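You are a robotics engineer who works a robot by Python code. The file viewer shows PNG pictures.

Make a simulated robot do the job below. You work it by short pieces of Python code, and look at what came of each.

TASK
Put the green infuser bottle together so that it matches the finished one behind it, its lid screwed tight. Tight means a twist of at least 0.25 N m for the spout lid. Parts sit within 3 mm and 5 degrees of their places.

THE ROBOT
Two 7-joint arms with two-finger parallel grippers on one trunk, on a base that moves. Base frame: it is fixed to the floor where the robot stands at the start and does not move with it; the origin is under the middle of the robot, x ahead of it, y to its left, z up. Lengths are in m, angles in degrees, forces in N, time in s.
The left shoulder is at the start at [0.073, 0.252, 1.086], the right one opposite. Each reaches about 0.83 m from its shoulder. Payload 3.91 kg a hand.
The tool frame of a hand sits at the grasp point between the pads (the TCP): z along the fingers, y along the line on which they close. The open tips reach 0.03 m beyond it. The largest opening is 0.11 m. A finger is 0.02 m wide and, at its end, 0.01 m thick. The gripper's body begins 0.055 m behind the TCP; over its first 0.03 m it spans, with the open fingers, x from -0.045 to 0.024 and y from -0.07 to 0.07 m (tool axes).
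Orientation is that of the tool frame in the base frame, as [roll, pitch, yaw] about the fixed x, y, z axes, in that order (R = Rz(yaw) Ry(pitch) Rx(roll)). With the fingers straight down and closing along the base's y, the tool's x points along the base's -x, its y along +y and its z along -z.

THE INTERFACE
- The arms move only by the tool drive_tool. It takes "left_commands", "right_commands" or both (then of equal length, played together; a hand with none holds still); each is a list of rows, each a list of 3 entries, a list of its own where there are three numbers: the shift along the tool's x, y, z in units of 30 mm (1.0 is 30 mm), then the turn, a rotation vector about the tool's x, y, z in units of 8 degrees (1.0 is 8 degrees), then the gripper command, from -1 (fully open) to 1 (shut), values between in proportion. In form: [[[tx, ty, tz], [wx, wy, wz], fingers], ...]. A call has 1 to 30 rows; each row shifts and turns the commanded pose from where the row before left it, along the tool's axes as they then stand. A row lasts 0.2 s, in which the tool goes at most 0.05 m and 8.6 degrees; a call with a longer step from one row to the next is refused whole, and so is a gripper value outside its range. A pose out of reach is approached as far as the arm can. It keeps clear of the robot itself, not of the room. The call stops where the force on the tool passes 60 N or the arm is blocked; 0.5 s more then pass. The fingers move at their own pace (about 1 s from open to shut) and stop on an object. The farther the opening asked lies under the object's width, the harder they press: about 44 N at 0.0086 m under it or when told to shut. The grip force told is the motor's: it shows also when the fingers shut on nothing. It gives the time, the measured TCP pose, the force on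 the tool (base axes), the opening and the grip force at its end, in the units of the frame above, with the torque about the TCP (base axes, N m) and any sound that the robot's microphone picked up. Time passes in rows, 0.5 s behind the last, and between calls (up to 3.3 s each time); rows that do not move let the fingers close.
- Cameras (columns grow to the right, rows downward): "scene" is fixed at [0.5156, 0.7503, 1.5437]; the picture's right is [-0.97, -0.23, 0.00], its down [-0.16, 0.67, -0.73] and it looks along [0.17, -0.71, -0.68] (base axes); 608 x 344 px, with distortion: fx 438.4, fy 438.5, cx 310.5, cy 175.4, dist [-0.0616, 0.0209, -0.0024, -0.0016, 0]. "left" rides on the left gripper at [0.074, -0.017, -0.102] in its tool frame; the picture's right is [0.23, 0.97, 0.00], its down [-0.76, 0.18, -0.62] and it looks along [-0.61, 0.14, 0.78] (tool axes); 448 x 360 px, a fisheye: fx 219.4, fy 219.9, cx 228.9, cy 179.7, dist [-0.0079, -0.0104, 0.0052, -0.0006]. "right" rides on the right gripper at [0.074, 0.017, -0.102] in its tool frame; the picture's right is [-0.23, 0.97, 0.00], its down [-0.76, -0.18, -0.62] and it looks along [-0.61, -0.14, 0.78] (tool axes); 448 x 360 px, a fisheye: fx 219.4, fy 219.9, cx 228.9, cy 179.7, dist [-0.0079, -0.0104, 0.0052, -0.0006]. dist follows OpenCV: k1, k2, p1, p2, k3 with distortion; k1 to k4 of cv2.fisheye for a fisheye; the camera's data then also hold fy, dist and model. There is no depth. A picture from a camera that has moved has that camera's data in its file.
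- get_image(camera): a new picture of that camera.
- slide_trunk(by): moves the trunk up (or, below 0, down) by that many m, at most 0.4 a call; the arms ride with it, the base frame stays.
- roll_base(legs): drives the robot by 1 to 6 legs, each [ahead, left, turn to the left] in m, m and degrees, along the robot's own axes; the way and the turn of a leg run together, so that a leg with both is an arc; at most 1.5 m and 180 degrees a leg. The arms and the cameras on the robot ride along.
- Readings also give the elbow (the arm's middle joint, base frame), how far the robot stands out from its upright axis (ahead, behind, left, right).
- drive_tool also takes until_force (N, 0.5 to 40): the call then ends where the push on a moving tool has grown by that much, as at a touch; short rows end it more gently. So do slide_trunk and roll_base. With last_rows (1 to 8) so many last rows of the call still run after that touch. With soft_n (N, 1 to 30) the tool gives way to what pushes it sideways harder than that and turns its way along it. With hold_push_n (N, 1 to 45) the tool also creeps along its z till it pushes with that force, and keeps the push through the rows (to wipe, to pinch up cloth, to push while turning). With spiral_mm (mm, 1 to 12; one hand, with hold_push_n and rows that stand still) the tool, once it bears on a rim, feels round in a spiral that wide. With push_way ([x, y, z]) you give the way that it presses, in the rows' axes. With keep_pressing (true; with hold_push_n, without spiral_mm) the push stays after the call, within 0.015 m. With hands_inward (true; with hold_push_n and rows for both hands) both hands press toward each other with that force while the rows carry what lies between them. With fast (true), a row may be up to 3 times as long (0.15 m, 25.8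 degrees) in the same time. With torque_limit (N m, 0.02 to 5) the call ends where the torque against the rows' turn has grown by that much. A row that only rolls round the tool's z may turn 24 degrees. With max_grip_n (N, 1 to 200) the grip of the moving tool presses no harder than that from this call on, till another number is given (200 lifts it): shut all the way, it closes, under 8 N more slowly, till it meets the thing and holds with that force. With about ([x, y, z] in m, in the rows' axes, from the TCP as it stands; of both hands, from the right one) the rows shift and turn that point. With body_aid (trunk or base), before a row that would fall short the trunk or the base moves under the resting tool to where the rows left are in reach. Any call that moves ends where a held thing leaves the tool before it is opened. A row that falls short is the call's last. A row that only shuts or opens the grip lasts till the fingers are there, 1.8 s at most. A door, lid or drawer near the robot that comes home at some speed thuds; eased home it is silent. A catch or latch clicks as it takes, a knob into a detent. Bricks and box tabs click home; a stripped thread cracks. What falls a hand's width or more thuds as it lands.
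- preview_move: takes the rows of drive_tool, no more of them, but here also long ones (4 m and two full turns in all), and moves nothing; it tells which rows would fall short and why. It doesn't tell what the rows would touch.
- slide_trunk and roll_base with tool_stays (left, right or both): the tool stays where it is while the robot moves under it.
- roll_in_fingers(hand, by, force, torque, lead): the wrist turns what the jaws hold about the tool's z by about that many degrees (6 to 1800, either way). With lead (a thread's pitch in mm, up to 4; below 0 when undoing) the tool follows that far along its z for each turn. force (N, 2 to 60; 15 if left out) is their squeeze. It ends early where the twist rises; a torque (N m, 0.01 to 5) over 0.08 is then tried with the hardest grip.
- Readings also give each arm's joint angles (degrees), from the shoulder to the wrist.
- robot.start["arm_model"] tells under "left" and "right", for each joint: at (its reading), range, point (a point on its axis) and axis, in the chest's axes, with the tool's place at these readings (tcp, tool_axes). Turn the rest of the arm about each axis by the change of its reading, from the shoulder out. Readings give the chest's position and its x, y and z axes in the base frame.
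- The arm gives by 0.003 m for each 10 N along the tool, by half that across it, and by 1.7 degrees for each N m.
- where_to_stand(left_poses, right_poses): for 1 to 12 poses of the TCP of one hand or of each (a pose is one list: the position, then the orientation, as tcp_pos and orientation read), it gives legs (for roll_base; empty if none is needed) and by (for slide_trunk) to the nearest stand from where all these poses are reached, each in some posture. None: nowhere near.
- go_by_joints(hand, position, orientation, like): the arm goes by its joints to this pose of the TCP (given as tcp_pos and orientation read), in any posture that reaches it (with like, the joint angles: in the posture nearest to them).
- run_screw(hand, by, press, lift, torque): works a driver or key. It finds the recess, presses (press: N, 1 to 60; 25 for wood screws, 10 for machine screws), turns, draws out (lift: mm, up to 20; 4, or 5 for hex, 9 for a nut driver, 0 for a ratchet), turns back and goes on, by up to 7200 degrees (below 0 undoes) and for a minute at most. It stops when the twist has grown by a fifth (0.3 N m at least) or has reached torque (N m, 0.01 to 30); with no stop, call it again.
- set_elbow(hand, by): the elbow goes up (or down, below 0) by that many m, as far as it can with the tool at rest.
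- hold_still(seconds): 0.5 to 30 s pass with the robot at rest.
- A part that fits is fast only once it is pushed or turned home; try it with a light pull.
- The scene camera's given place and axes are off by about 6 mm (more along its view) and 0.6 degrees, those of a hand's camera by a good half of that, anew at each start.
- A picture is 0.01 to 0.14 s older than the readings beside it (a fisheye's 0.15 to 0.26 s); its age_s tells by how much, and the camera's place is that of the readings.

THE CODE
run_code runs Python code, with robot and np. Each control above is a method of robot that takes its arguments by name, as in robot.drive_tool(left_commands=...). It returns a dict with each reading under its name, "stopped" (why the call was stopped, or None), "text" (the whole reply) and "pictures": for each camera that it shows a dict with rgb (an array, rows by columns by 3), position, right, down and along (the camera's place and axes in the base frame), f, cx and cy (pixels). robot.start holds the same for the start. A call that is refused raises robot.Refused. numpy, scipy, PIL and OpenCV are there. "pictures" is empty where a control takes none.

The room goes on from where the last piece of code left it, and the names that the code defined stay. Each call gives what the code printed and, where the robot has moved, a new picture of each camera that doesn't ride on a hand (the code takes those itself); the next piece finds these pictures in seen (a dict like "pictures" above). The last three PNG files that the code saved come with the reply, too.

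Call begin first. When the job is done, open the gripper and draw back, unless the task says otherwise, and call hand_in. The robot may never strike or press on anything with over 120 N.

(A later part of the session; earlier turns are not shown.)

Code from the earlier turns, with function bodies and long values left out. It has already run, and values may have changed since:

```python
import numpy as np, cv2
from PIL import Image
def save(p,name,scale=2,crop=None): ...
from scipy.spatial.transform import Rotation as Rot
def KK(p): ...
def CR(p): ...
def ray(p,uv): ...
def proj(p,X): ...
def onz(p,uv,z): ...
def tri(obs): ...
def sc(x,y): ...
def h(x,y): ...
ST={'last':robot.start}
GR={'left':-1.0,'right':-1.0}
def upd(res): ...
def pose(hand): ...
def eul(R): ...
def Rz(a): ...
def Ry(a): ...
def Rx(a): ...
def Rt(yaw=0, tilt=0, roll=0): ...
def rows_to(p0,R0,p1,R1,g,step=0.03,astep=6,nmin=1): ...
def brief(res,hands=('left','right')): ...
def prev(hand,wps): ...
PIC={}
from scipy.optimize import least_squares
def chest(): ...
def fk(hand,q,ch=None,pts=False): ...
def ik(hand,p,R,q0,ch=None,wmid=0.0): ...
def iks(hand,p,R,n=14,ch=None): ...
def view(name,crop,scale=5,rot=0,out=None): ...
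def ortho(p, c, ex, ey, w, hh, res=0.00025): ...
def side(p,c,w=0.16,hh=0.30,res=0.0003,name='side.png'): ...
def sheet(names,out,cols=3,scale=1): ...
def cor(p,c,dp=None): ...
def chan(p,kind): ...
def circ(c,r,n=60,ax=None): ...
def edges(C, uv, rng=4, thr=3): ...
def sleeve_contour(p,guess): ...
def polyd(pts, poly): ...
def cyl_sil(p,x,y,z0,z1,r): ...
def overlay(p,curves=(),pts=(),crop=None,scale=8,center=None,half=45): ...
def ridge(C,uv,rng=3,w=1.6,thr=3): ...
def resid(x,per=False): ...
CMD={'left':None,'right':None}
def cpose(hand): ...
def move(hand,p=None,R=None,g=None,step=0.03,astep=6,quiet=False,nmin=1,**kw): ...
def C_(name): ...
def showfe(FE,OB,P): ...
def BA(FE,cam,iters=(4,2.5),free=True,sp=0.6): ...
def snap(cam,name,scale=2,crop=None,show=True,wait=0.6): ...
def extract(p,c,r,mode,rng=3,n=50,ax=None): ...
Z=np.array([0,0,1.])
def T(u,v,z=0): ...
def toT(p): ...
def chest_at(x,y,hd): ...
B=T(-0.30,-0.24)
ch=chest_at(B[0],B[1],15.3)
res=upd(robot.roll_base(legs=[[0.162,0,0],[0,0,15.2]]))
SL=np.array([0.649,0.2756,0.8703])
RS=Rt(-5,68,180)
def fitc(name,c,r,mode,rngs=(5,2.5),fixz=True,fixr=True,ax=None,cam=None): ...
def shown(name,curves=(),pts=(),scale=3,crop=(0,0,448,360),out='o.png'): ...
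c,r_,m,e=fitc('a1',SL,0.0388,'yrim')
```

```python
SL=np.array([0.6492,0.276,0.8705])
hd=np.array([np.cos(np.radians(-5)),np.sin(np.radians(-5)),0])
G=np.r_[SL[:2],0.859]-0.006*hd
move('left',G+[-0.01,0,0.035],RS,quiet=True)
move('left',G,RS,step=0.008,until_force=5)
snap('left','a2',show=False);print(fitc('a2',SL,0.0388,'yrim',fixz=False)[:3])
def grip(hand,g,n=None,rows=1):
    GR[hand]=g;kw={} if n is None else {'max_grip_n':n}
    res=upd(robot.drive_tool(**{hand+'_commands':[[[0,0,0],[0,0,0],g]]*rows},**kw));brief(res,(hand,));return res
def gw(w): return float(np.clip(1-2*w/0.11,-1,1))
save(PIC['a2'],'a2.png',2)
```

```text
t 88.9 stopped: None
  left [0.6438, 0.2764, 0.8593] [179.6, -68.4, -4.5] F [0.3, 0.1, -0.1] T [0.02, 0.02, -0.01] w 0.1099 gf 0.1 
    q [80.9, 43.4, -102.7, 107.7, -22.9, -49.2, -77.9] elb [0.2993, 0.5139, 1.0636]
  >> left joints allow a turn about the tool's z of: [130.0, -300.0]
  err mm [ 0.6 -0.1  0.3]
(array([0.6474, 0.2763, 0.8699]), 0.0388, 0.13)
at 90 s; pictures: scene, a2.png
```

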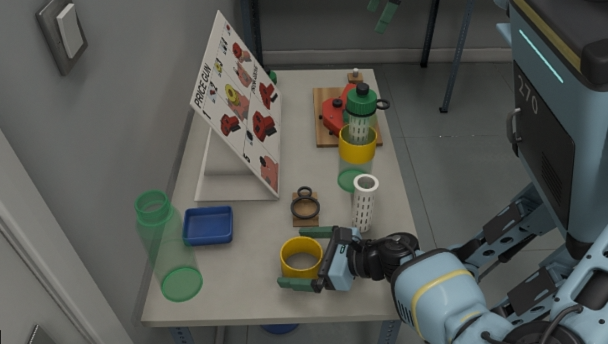

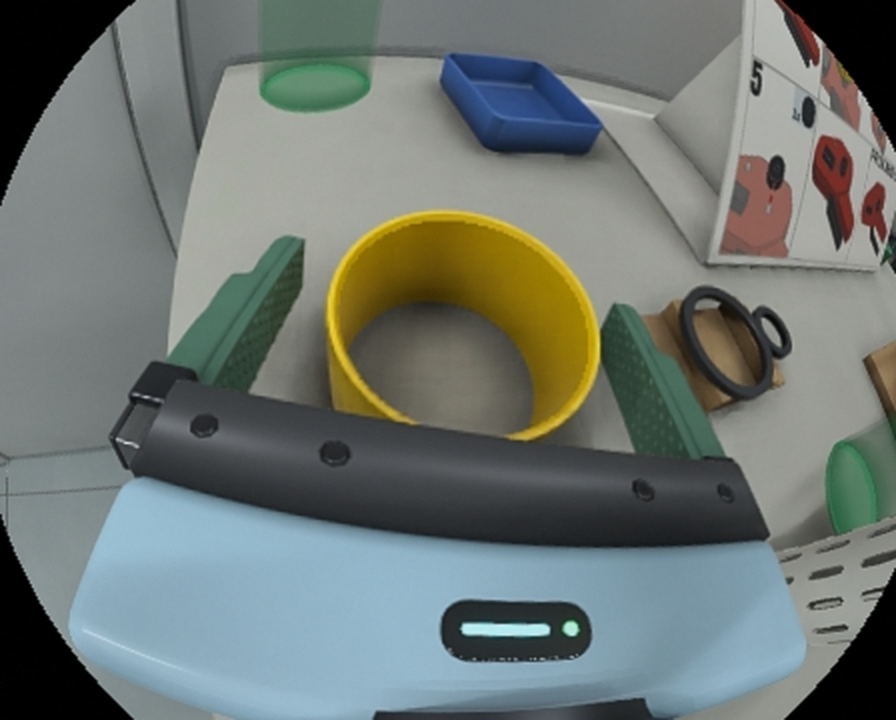

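```python
grip('left',1.0,15)
p=snap('left','a3',show=False);c,r_,m,e=fitc('a3',SL,0.0388,'yrim',fixz=False);print(c,m)
def camtool(name):
    # corrected camera placed with the nominal mount, in the tool frame
    p=C_(name);return p
def toolframe(name):
    # tool pose that belongs to the picture's own camera pose
    p=PIC[name];Rm,tm=MOUNT[p['cam']];R=CR(p)@Rm.T;return np.array(p['position'])-R@tm,R
MOUNT={}
ns=[n for n in PIC if 'tcp' in PIC[n] and n[0] in 'lcam']
MOUNT['left']=(Rot.from_matrix([PIC[n]['tcp'][1].T@CR(PIC[n]) for n in ns]).mean().as_matrix(),np.mean([PIC[n]['tcp'][1].T@(PIC[n]['position']-PIC[n]['tcp'][0]) for n in ns],0))
print(MOUNT['left'][0].T,MOUNT['left'][1],len(ns))
tp,tR=toolframe('a3');print('tcp by camera',tp,'in tool',tR.T@(c-tp),'axis',tR.T@Z)
move('left',G+[0,0,0.06],RS,step=0.015)
p=snap('left','a4',show=False);c2,r_,m,e=fitc('a4',c+[0,0,0.06],0.0388,'yrim',fixz=False);tp,tR=toolframe('a4');print(c2,m,tp,'in tool',tR.T@(c2-tp))
shown('a4',[circ(c2,r_),circ(c2-[0,0,0.048],0.037)],[])
for n in ['a1','a2','a3','a4']: print(n,(toolframe(n)[0]-PIC[n]['cmd'][0])*1000,(PIC[n]['tcp'][0]-PIC[n]['cmd'][0])*1000,np.degrees(Rot.from_matrix(toolframe(n)[1]@PIC[n]['cmd'][1].T).as_rotvec()))
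```

```text
t 92.1 stopped: None
  left [0.6438, 0.2764, 0.8596] [179.4, -68.3, -4.3] F [-0.4, 0.7, 0.6] T [0.0, -0.03, 0.03] w 0.0792 gf 12.6 
    q [80.9, 43.4, -102.7, 107.7, -22.8, -49.2, -77.9] elb [0.2993, 0.5139, 1.0636]
  >> left joints allow a turn about the tool's z of: [130.0, -300.0]
[0.6472 0.2767 0.8701] 0.09
[[ 0.2278  0.9737  0.    ]
 [-0.7614  0.1782 -0.6234]
 [-0.607   0.142   0.7819]] [ 0.0742 -0.0173 -0.1017] 20
tcp by camera [0.6433 0.2768 0.8589] in tool [ 0.0118 -0.0002 -0.0005] axis [ 0.9288  0.0023 -0.3706]
t 94.1 stopped: None
  left [0.6445, 0.2766, 0.922] [179.5, -68.3, -4.3] F [-0.9, -0.9, 0.6] T [0.0, 0.01, -0.02] w 0.0792 gf 12.4 
    q [87.7, 46.7, -101.6, 116.2, -12.7, -52.1, -84.6] elb [0.3003, 0.5284, 1.0979]
  >> left joints allow a turn about the tool's z of: [120.0, -300.0]
  err mm [1.3 0.1 3. ]
[0.6468 0.276  0.9328] 0.13 [0.6428 0.2761 0.9216] in tool [ 0.0119 -0.0002 -0.0005]
a1 [1.544  0.314  0.7129] [1.3 0.8 0.4] [-0.2194 -0.3774  0.1784]
a2 [-0.051   0.2123 -0.1807] [ 0.4772 -0.2229  0.5   ] [-0.1585 -0.2295  0.1858]
a3 [ 0.0548  0.323  -0.0795] [ 0.5772 -0.1229  0.6   ] [-0.1537 -0.2322  0.1875]
a4 [-0.3866 -0.4262  2.6285] [1.4772 0.0771 2.8   ] [-0.0827 -0.3522  0.0274]
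at 95 s; pictures: scene, o.png
```

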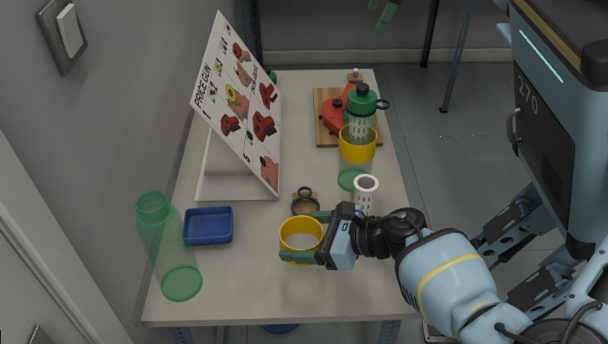

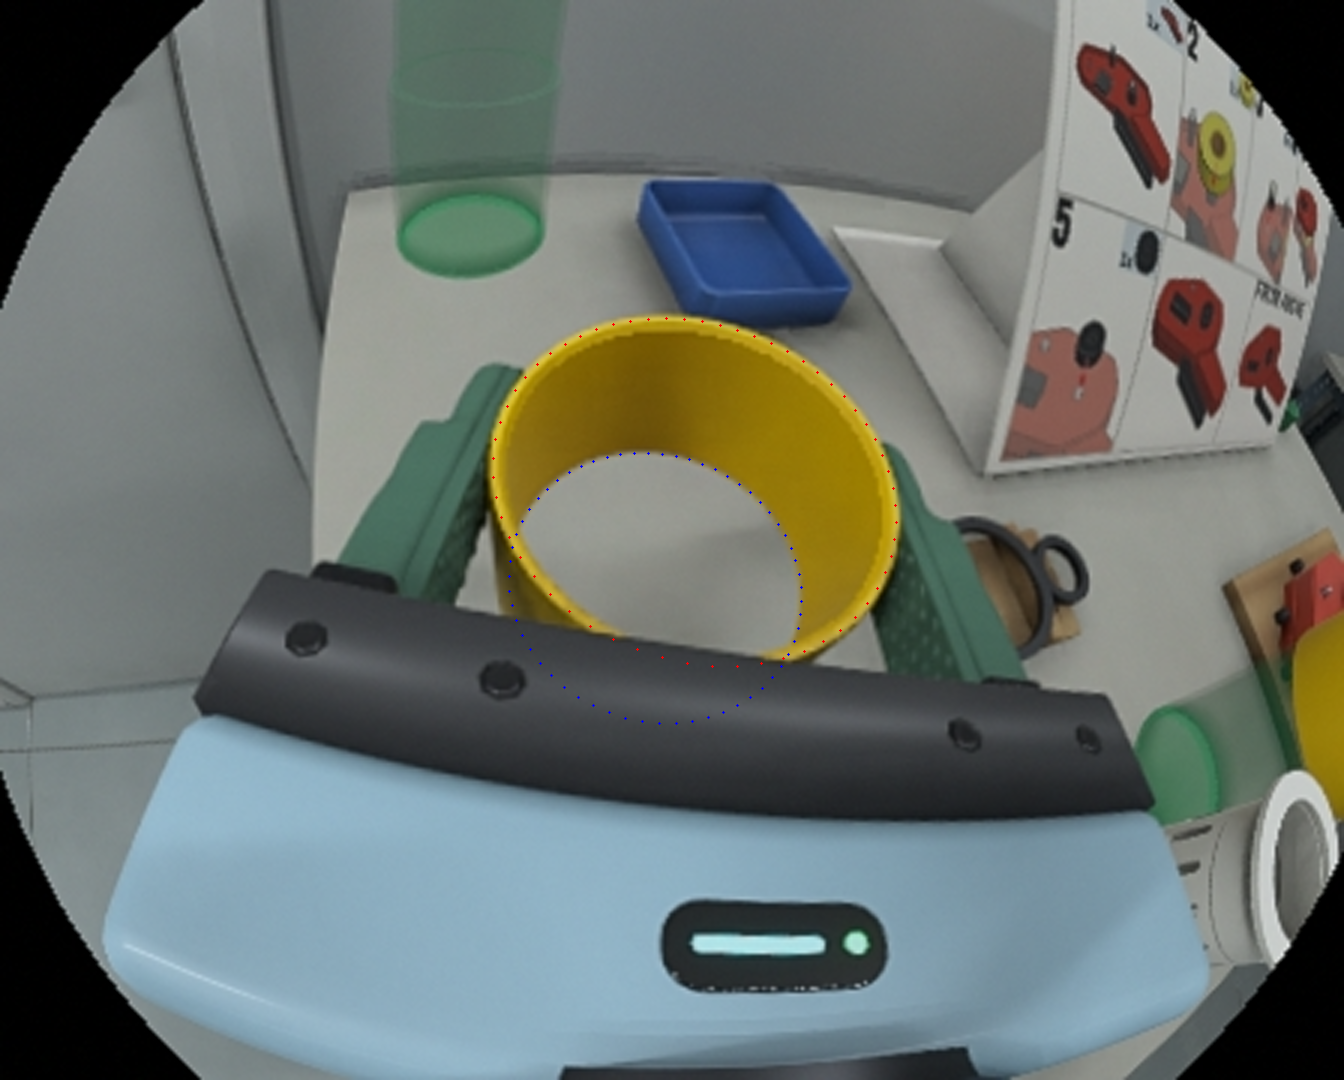

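```python
RB=Rt(10,68,180);BD=np.array([0.8615,0.3676,1.057]);hb=np.array([np.cos(np.radians(10)),np.sin(np.radians(10)),0])
move('left',[0.68,0.31,1.0],Rt(5,68,180),quiet=True)
move('left',np.r_[BD[:2],1.035]-0.11*hb,RB)
snap('left','a5',show=False)
c,r_,m,e=fitc('a5',BD,0.0248,'green',fixz=True);print(c,m)
shown('a5',[circ(BD,0.0248),circ(BD-[0,0,0.027],0.028),circ(BD-[0,0,0.047],0.036),circ(BD-[0,0,0.142],0.038)],[],scale=6,crop=(140,0,310,170))
```

```text
t 97.1 stopped: None
  left [0.7537, 0.3476, 1.0389] [179.6, -68.0, 10.4] F [0.8, 0.2, -0.9] T [-0.02, -0.02, -0.02] w 0.0792 gf 12.4 
    q [104.1, 40.5, -97.2, 100.5, 13.4, -54.6, -93.1] elb [0.3489, 0.5128, 1.1659]
  >> left joints allow a turn about the tool's z of: [120.0, -290.0]
  err mm [ 0.5 -0.9  3.9]
[0.8576 0.3689 1.057 ] 0.47
at 98 s; pictures: scene, o.png
```

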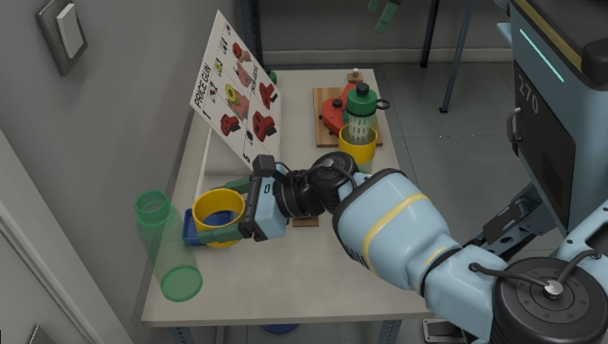

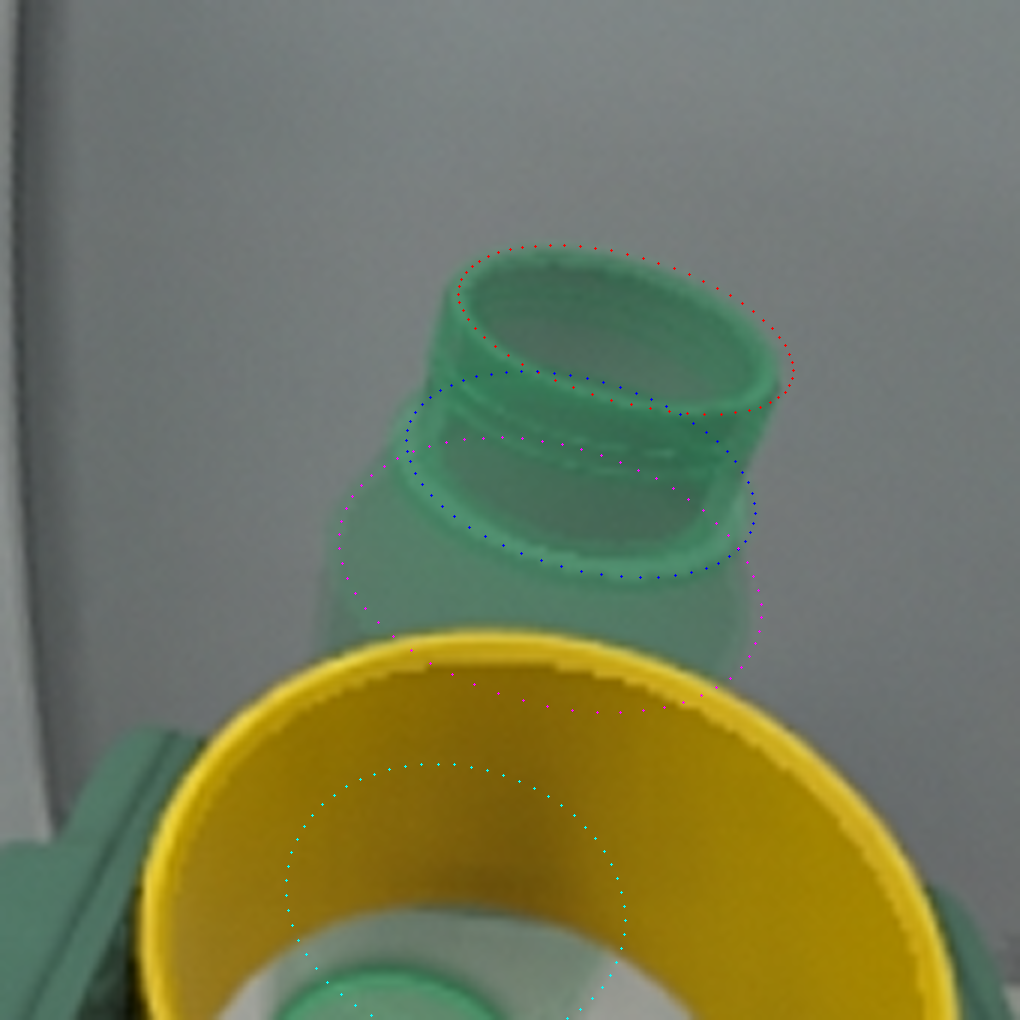

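```python
def resync(hand,names=()):
    # shift my record of the commanded pose to the mean of the readings
    p0,R0=CMD[hand];es=[pose(hand)[0]-p0]+[toolframe(n)[0]-PIC[n]['cmd'][0] for n in names]
    e=np.mean(es,0);CMD[hand]=(p0+e,R0);print('resync',np.round(e*1000,1))
resync('left',['a5'])
BD=np.array([0.8607,0.3688,1.057])
offS=np.array([0.0122,-0.0001,0.0003])
def tcp_for(target,R,off): return np.array(target)-R@off
move('left',tcp_for(np.r_[BD[:2],1.125],RB,offS)-0.10*hb,RB,quiet=True)
move('left',tcp_for(np.r_[BD[:2],1.125],RB,offS),RB,step=0.02)
move('left',tcp_for(np.r_[BD[:2],1.095],RB,offS),RB,step=0.006,until_force=2)
snap('left','a6',show=False);snap('scene','S1',show=False,wait=0)
tp,tR=toolframe('a6');cs=tp+tR@offS;print('sleeve top',cs)
shown('a6',[circ(BD,0.0248),circ(BD-[0,0,0.027],0.028),circ(cs-[0,0,0.048],0.037)],[],scale=6,crop=(140,80,330,240))
save(PIC['S1'],'S1.png',7,(110,140,230,310))
```

```text
resync [ 0.9 -0.4  3.5]
t 100.2 stopped: None
  left [0.8542, 0.3673, 1.1117] [179.8, -68.2, 10.3] F [-0.7, -0.1, -1.5] T [-0.02, 0.02, 0.0] w 0.0792 gf 12.2 
    q [111.2, 28.5, -95.0, 73.4, 31.0, -42.4, -109.2] elb [0.3986, 0.465, 1.2002]
  >> left joints allow a turn about the tool's z of: [110.0, -320.0]
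  err mm [-1.7 -0.6 -2.1]
t 101.9 stopped: None
  left [0.8541, 0.3685, 1.0832] [179.7, -68.2, 10.3] F [-0.7, 0.5, 0.1] T [-0.01, -0.03, 0.02] w 0.0792 gf 12.6 
    q [108.1, 28.3, -94.9, 72.5, 26.9, -41.0, -106.7] elb [0.4011, 0.4619, 1.1852]
  >> left joints allow a turn about the tool's z of: [110.0, -300.0]
  err mm [-1.8  0.6 -0.6]
sleeve top [0.8599 0.3711 1.0932]
at 102 s; pictures: scene, o.png, S1.png
```

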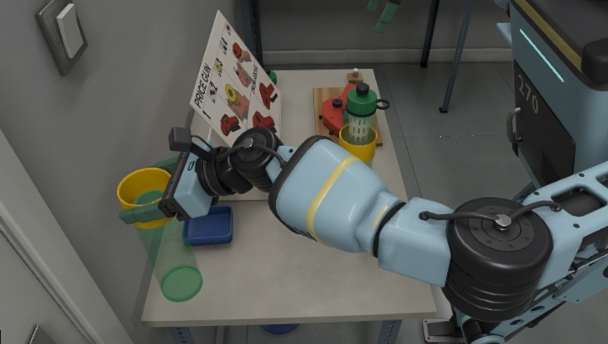

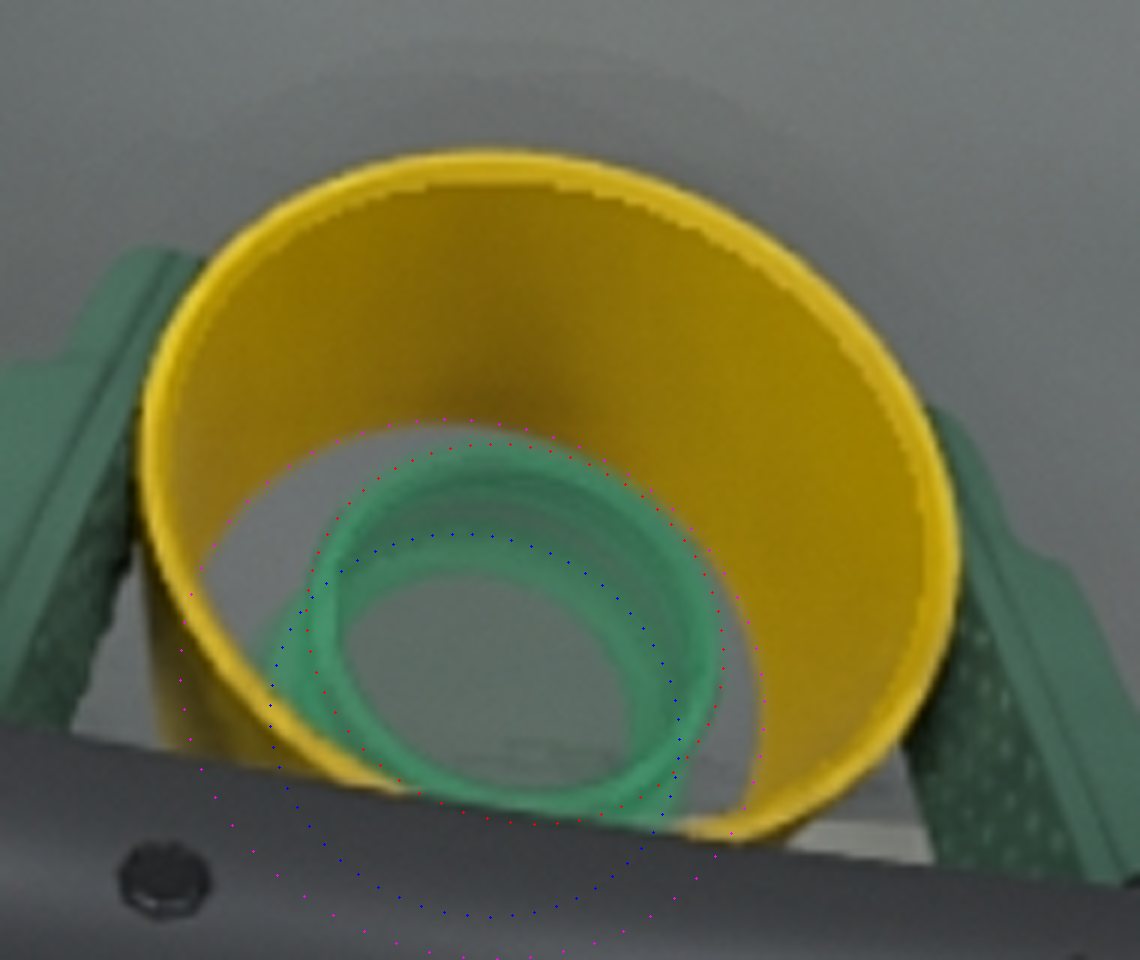

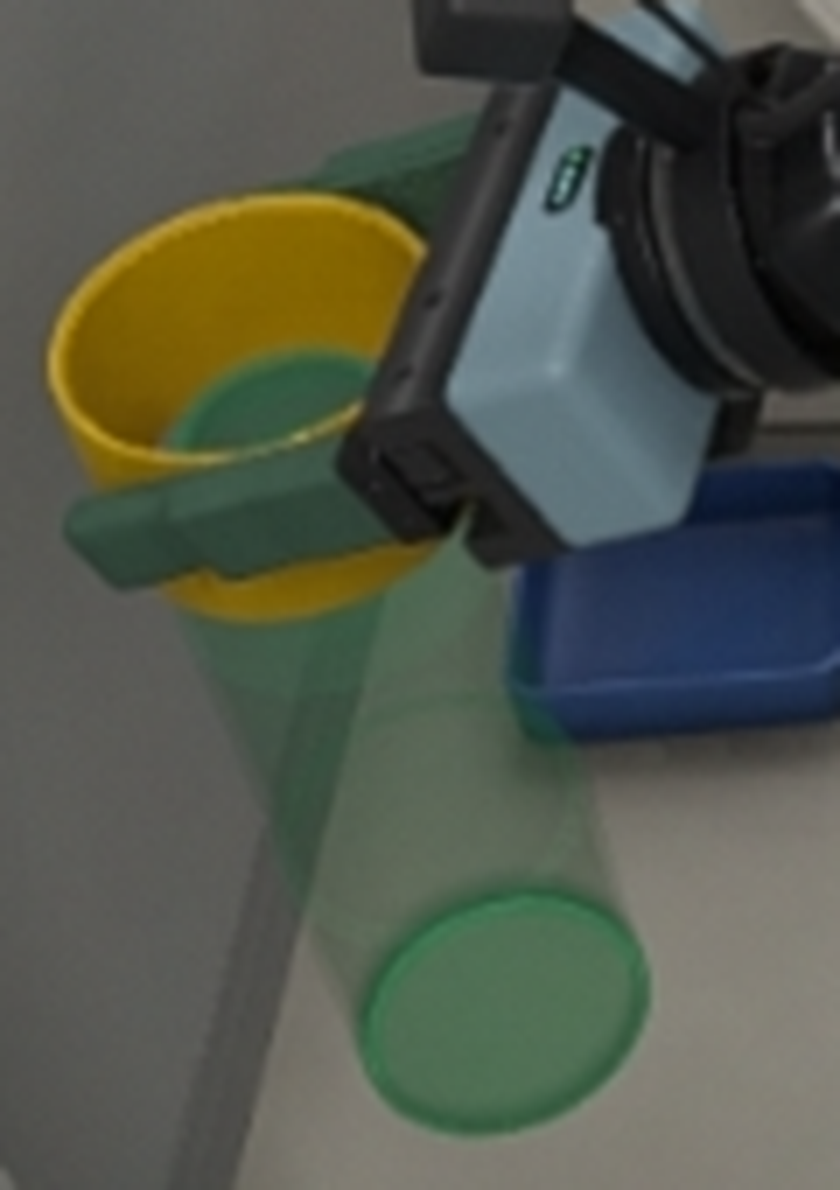

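```python
def nudge(hand,d,step=0.004,**kw):
    p0,R0=cpose(hand);return move(hand,p0+np.array(d,float),R0,step=step,**kw)
nudge('left',[0.0005,-0.0018,0],quiet=True)
nudge('left',[0,0,-0.027],until_force=2)
snap('left','a7',show=False);tp,tR=toolframe('a7')
cs,r_,m,e=fitc('a7',tp+tR@offS,0.0388,'yrim',fixz=False);print('sleeve',cs,m)
cn,rn,m,e2=fitc('a7',BD,0.0248,'green',rngs=(3,2),fixz=False);print('neck',cn,m)
shown('a7',[circ(cs,r_),circ(cn,rn)],[e2],scale=6,crop=(140,80,330,240))
```

```text
t 104.8 stopped: None
  left [0.8549, 0.3669, 1.054] [179.6, -68.3, 10.4] F [0.0, 0.4, -0.2] T [0.01, -0.04, 0.02] w 0.0792 gf 11.7 
    q [105.0, 27.7, -94.6, 71.7, 22.7, -40.2, -104.0] elb [0.4029, 0.4586, 1.1708]
  >> left joints allow a turn about the tool's z of: [120.0, -290.0]
  err mm [-1.5  0.8 -2.8]
sleeve [0.8572 0.3671 1.0661] 0.14
neck [0.8612 0.3679 1.0542] 0.43
at 105 s; pictures: scene, o.png
```

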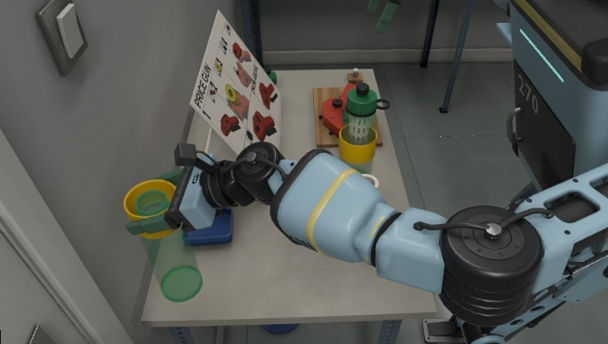

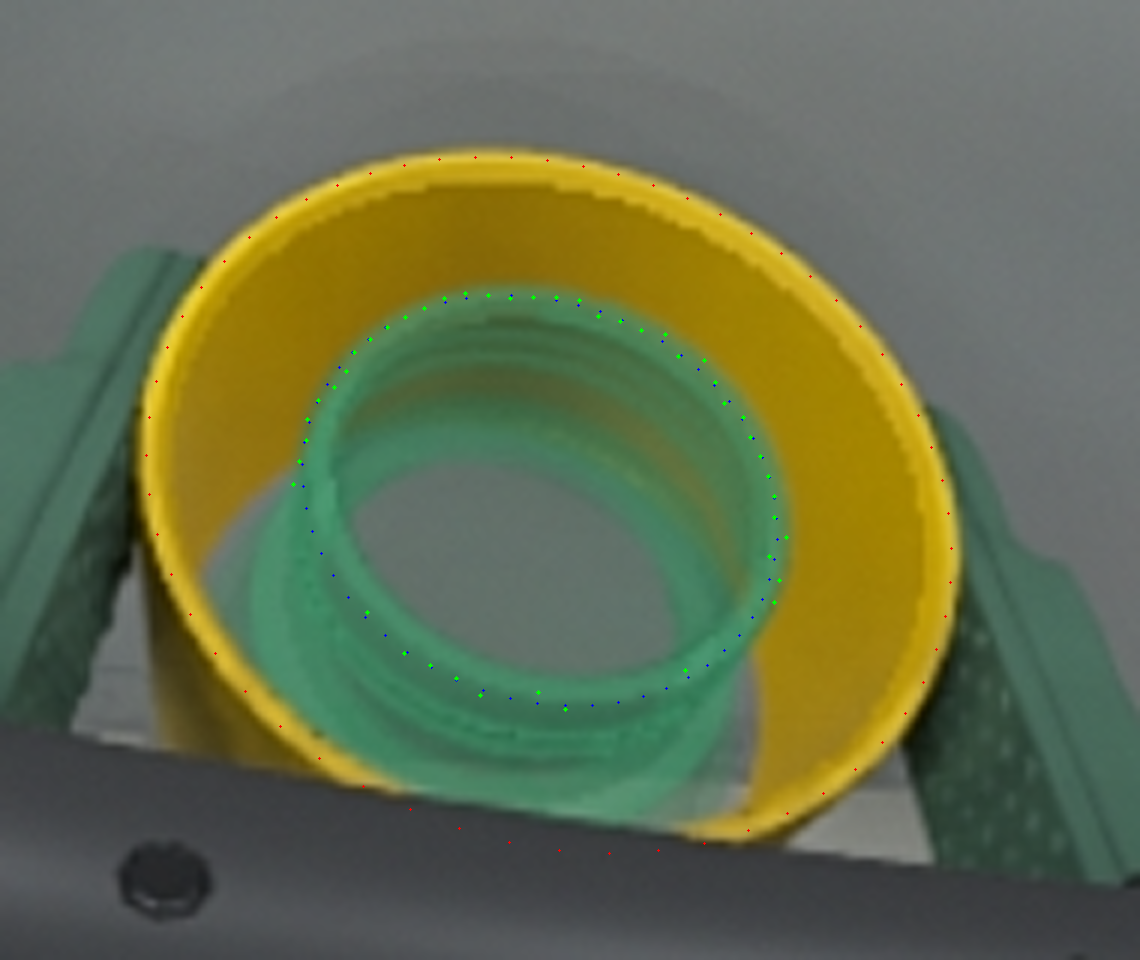

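```python
nudge('left',[0.002,0.0004,0],quiet=True)
nudge('left',[0,0,-0.025],step=0.002,until_force=3)
snap('left','a8',show=False);snap('scene','S2',show=False,wait=0)
shown('a8',[circ(BD,0.0248)],[],scale=5,crop=(130,40,340,240))
save(PIC['S2'],'S2.png',6,(110,140,230,310))
```

```text
t 109.0 stopped: None
  left [0.8572, 0.3663, 1.0296] [179.5, -68.1, 10.4] F [0.3, -0.4, 0.3] T [0.01, -0.02, -0.03] w 0.0792 gf 12.2 
    q [102.3, 26.5, -94.3, 69.3, 19.4, -38.7, -102.1] elb [0.401, 0.4522, 1.1543]
  >> left joints allow a turn about the tool's z of: [120.0, -280.0]
  err mm [-1.2 -0.2 -2.2]
at 110 s; pictures: scene, o.png, S2.png
```

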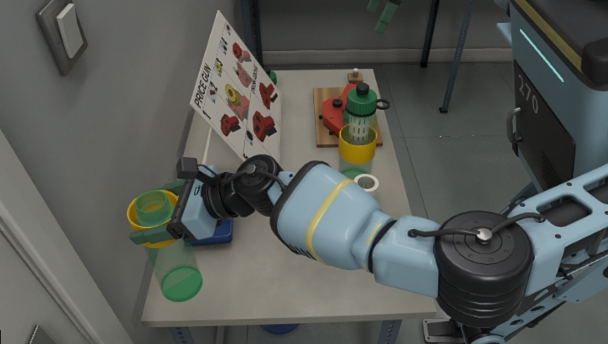

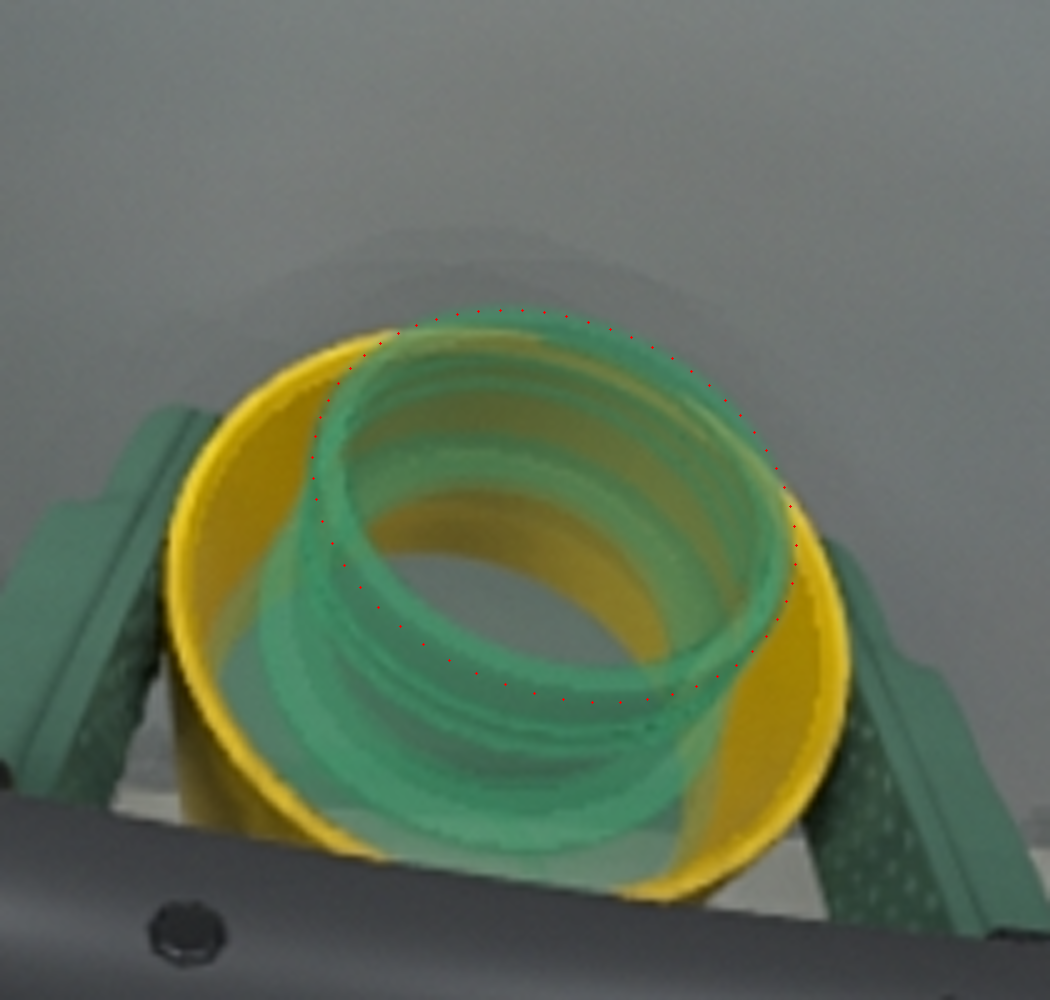

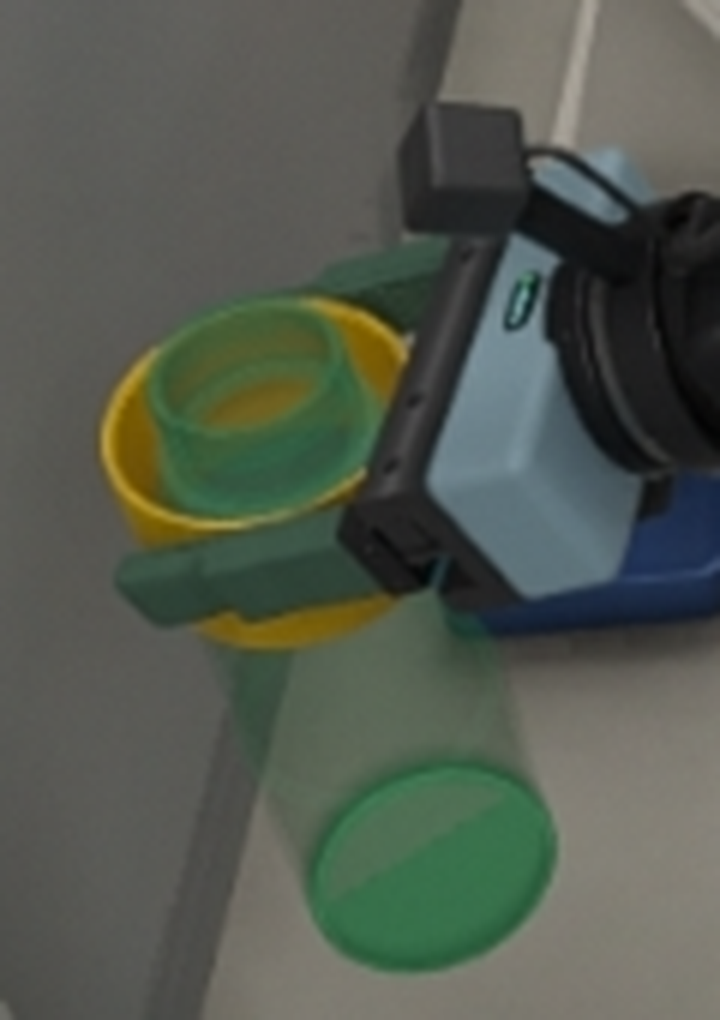

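```python
nudge('left',[-0.0007,0.0008,0],quiet=True)
nudge('left',[0,0,-0.04],step=0.003,until_force=3)
snap('scene','S3',show=False)
nudge('left',[0,0,-0.03],step=0.003,until_force=3)
snap('left','a9',show=False);snap('scene','S4',show=False,wait=0)
shown('a9',[circ(BD,0.0248)],[],scale=2)
Image.fromarray(np.hstack([overlay(PIC[n],crop=(110,140,230,310),scale=5) for n in ['S0','S3','S4']])).save('S2.png')
```

```text
t 113.3 stopped: None
  left [0.8569, 0.3673, 0.9882] [179.5, -68.1, 10.5] F [-0.6, 0.2, -0.4] T [0.01, 0.01, -0.02] w 0.0792 gf 12.9 
    q [99.1, 25.2, -95.8, 66.3, 13.6, -36.2, -96.8] elb [0.4044, 0.4446, 1.1334]
  >> left joints allow a turn about the tool's z of: [120.0, -270.0]
  err mm [-0.8  0.  -3.6]
t 116.4 stopped: None
  left [0.8575, 0.3688, 0.9616] [179.8, -68.1, 10.2] F [0.0, -0.1, -0.5] T [0.0, 0.02, -0.03] w 0.0792 gf 12.5 
    q [95.9, 24.0, -95.1, 63.4, 9.3, -34.5, -94.4] elb [0.4063, 0.4411, 1.1175]
  >> left joints allow a turn about the tool's z of: [130.0, -260.0]
  err mm [-0.2  1.5 -0.2]
at 117 s; pictures: scene, o.png, S2.png
```

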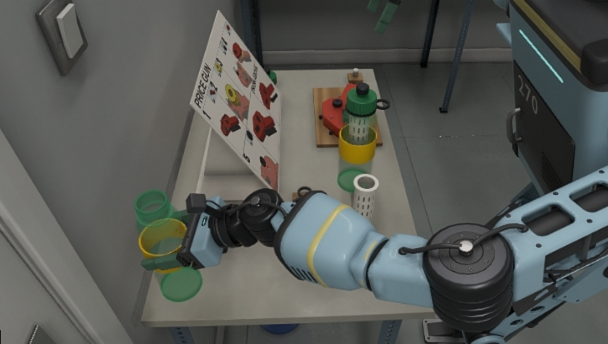

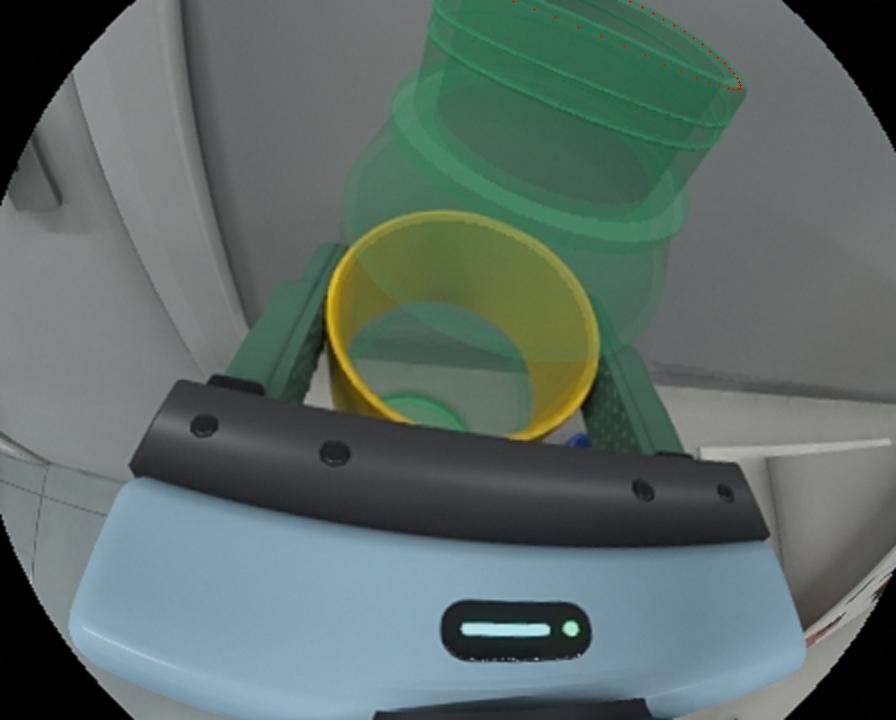

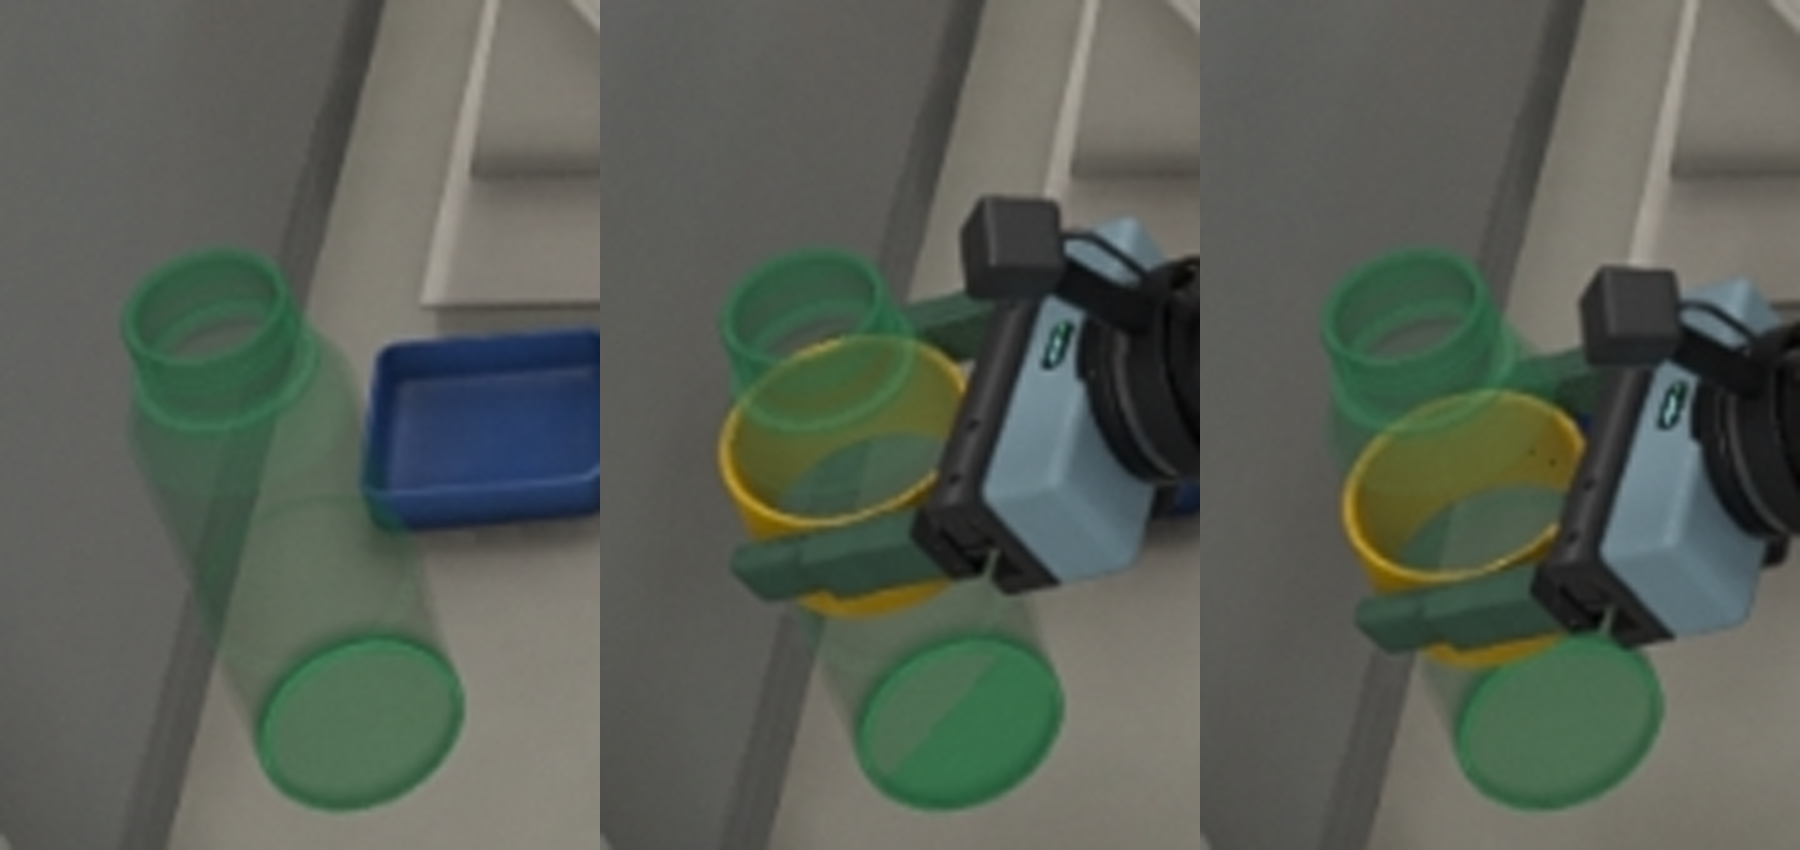

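```python
res=nudge('left',[0,0,-0.016],step=0.001,until_force=4)
p=snap('left','a10',show=False);brief(ST['last'],('left',));tp,tR=toolframe('a10');print('sleeve top',tp+tR@offS,fitc('a10',tp+tR@offS,0.0388,'yrim',fixz=False)[:3])
```

```text
t 119.4 stopped: stopped in row 9 (left hand): the force on the tool changed by as much as was asked; the commanded pose now lies on the row's line, as far along as the tool got
  left [0.8572, 0.3666, 0.9554] [179.5, -68.1, 10.3] F [-0.2, 0.5, 0.8] T [-0.02, -0.01, 0.0] w 0.0792 gf 12.0 
    q [95.1, 23.5, -94.8, 62.6, 8.2, -34.1, -93.8] elb [0.4046, 0.4362, 1.1114]
  >> left joints allow a turn about the tool's z of: [130.0, -260.0]
  >> heard: snap
  >> stopped in row 9 (left hand): the force on the tool changed by as much as was asked; the commanded pose now lies on the row's line, as far along as the tool got
  err mm [-0.5 -0.7  9.6]
t 120.0 stopped: None
  left [0.8572, 0.3666, 0.9554] [179.5, -68.1, 10.3] F [-0.5, 0.5, -0.3] T [-0.03, -0.01, -0.04] w 0.0792 gf 12.3 
    q [95.1, 23.5, -94.8, 62.6, 8.3, -34.1, -93.8] elb [0.4046, 0.4362, 1.1114]
sleeve top [0.8625 0.3678 0.967 ] (array([0.8617, 0.3678, 0.9669]), 0.0388, 0.12)
at 120 s; pictures: scene
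```

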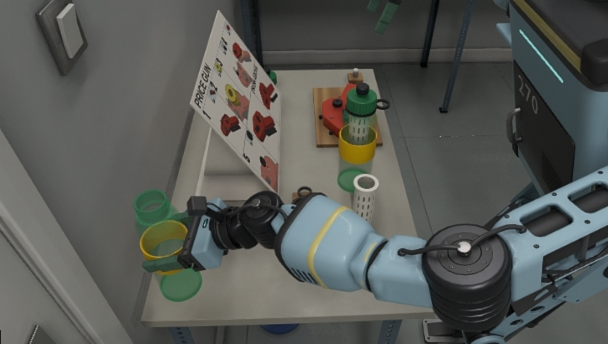

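```python
res=nudge('left',[0,0,-0.010],step=0.0007,until_force=8)
p=snap('left','a10',show=False);brief(ST['last'],('left',));tp,tR=toolframe('a10');print('sleeve top',tp+tR@offS,fitc('a10',tp+tR@offS,0.0388,'yrim',fixz=False)[:3])
print('ref sleeve',fitc('l7',[0.5886,0.0164,0.963],0.0388,'yrim',fixz=False)[:3],fitc('l8',[0.5886,0.0164,0.963],0.0388,'yrim',fixz=False)[:3])
```

```text
t 122.4 stopped: stopped in row 9 (left hand): the force on the tool changed by as much as was asked; the commanded pose now lies on the row's line, as far along as the tool got
  left [0.8573, 0.3666, 0.9554] [179.5, -68.2, 10.3] F [-0.3, -0.5, 2.0] T [-0.01, -0.03, 0.0] w 0.0792 gf 12.2 
    q [95.0, 23.5, -94.7, 62.5, 8.1, -34.1, -93.7] elb [0.4036, 0.4347, 1.1123]
  >> left joints allow a turn about the tool's z of: [130.0, -260.0]
  >> stopped in row 9 (left hand): the force on the tool changed by as much as was asked; the commanded pose now lies on the row's line, as far along as the tool got
  err mm [ 0.1  0.  10. ]
t 123.0 stopped: None
  left [0.8573, 0.3666, 0.9554] [179.5, -68.2, 10.3] F [0.4, -0.8, 2.3] T [-0.02, -0.05, -0.02] w 0.0792 gf 12.1 
    q [95.0, 23.5, -94.7, 62.5, 8.1, -34.0, -93.7] elb [0.4036, 0.4347, 1.1123]
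sleeve top [0.8626 0.3678 0.9669] (array([0.8619, 0.3678, 0.9668]), 0.0388, 0.15)
ref sleeve (array([0.589 , 0.0129, 0.9634]), 0.0388, 0.13) (array([0.5877, 0.0171, 0.9646]), 0.0388, 0.16)
at 123 s; pictures: scene
```

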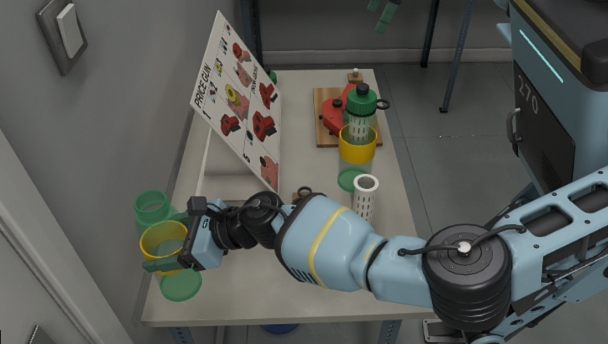

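```python
grip('left',-1.0)
p0,R0=cpose('left')
move('left',p0-0.11*hb+[0,0,0.005],RB,step=0.015,quiet=True)
snap('left','b1',show=False)
move('left',p0-0.13*hb+[0,0,-0.01],Rt(10,88,180),step=0.015)
snap('left','b2',show=False);snap('scene','S5',show=False,wait=0)
BD=np.array([0.8612,0.3678,1.057])
for n in ['b1','b2']:
    print(n,fitc(n,[0.8612,0.3678,0.966],0.0388,'yrim',fixz=False)[:3],fitc(n,[0.8612,0.3678,0.825],0.0388,'green',fixz=False)[:3])
a=side(C_('b2'),[0.8612,0.3678,0.95],w=0.12,name=None);b=side(C_('l7'),[0.5886,0.0164,0.95],w=0.14,name=None);c=side(C_('l4'),[0.8612,0.3678,0.95],w=0.12,name=None);d=side(C_('b1'),[0.8612,0.3678,0.95],w=0.12,name=None)
Image.fromarray(np.hstack([d,a,b,c])).save('side.png')
```

```text
t 123.6 stopped: None
  left [0.8582, 0.367, 0.9532] [179.5, -68.2, 10.3] F [0.5, -0.2, 1.1] T [-0.01, -0.01, -0.02] w 0.1101 gf 0.1 
    q [94.9, 23.5, -94.7, 62.5, 7.9, -34.0, -93.6] elb [0.4035, 0.4364, 1.1124]
  >> left joints allow a turn about the tool's z of: [130.0, -260.0]
t 127.5 stopped: None
  left [0.7288, 0.3448, 0.9444] [-173.3, -87.9, 3.3] F [-0.2, 0.0, -1.3] T [0.0, -0.01, 0.0] w 0.1101 gf 0.1 
    q [80.2, 39.1, -92.0, 95.1, -35.4, -56.6, -70.1] elb [0.324, 0.5003, 1.0581]
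  >> left joints allow a turn about the tool's z of: [140.0, -330.0]
  err mm [-1.4  0.4  1.2]
b1 (array([0.8609, 0.367 , 0.9642]), 0.0388, 0.17) (array([0.8613, 0.3675, 0.8252]), 0.0388, 0.1)
b2 (array([0.863 , 0.3687, 0.9636]), 0.0388, 0.2) (array([0.8613, 0.3692, 0.8255]), 0.0388, 0.14)
at 128 s; pictures: scene, side.png
```

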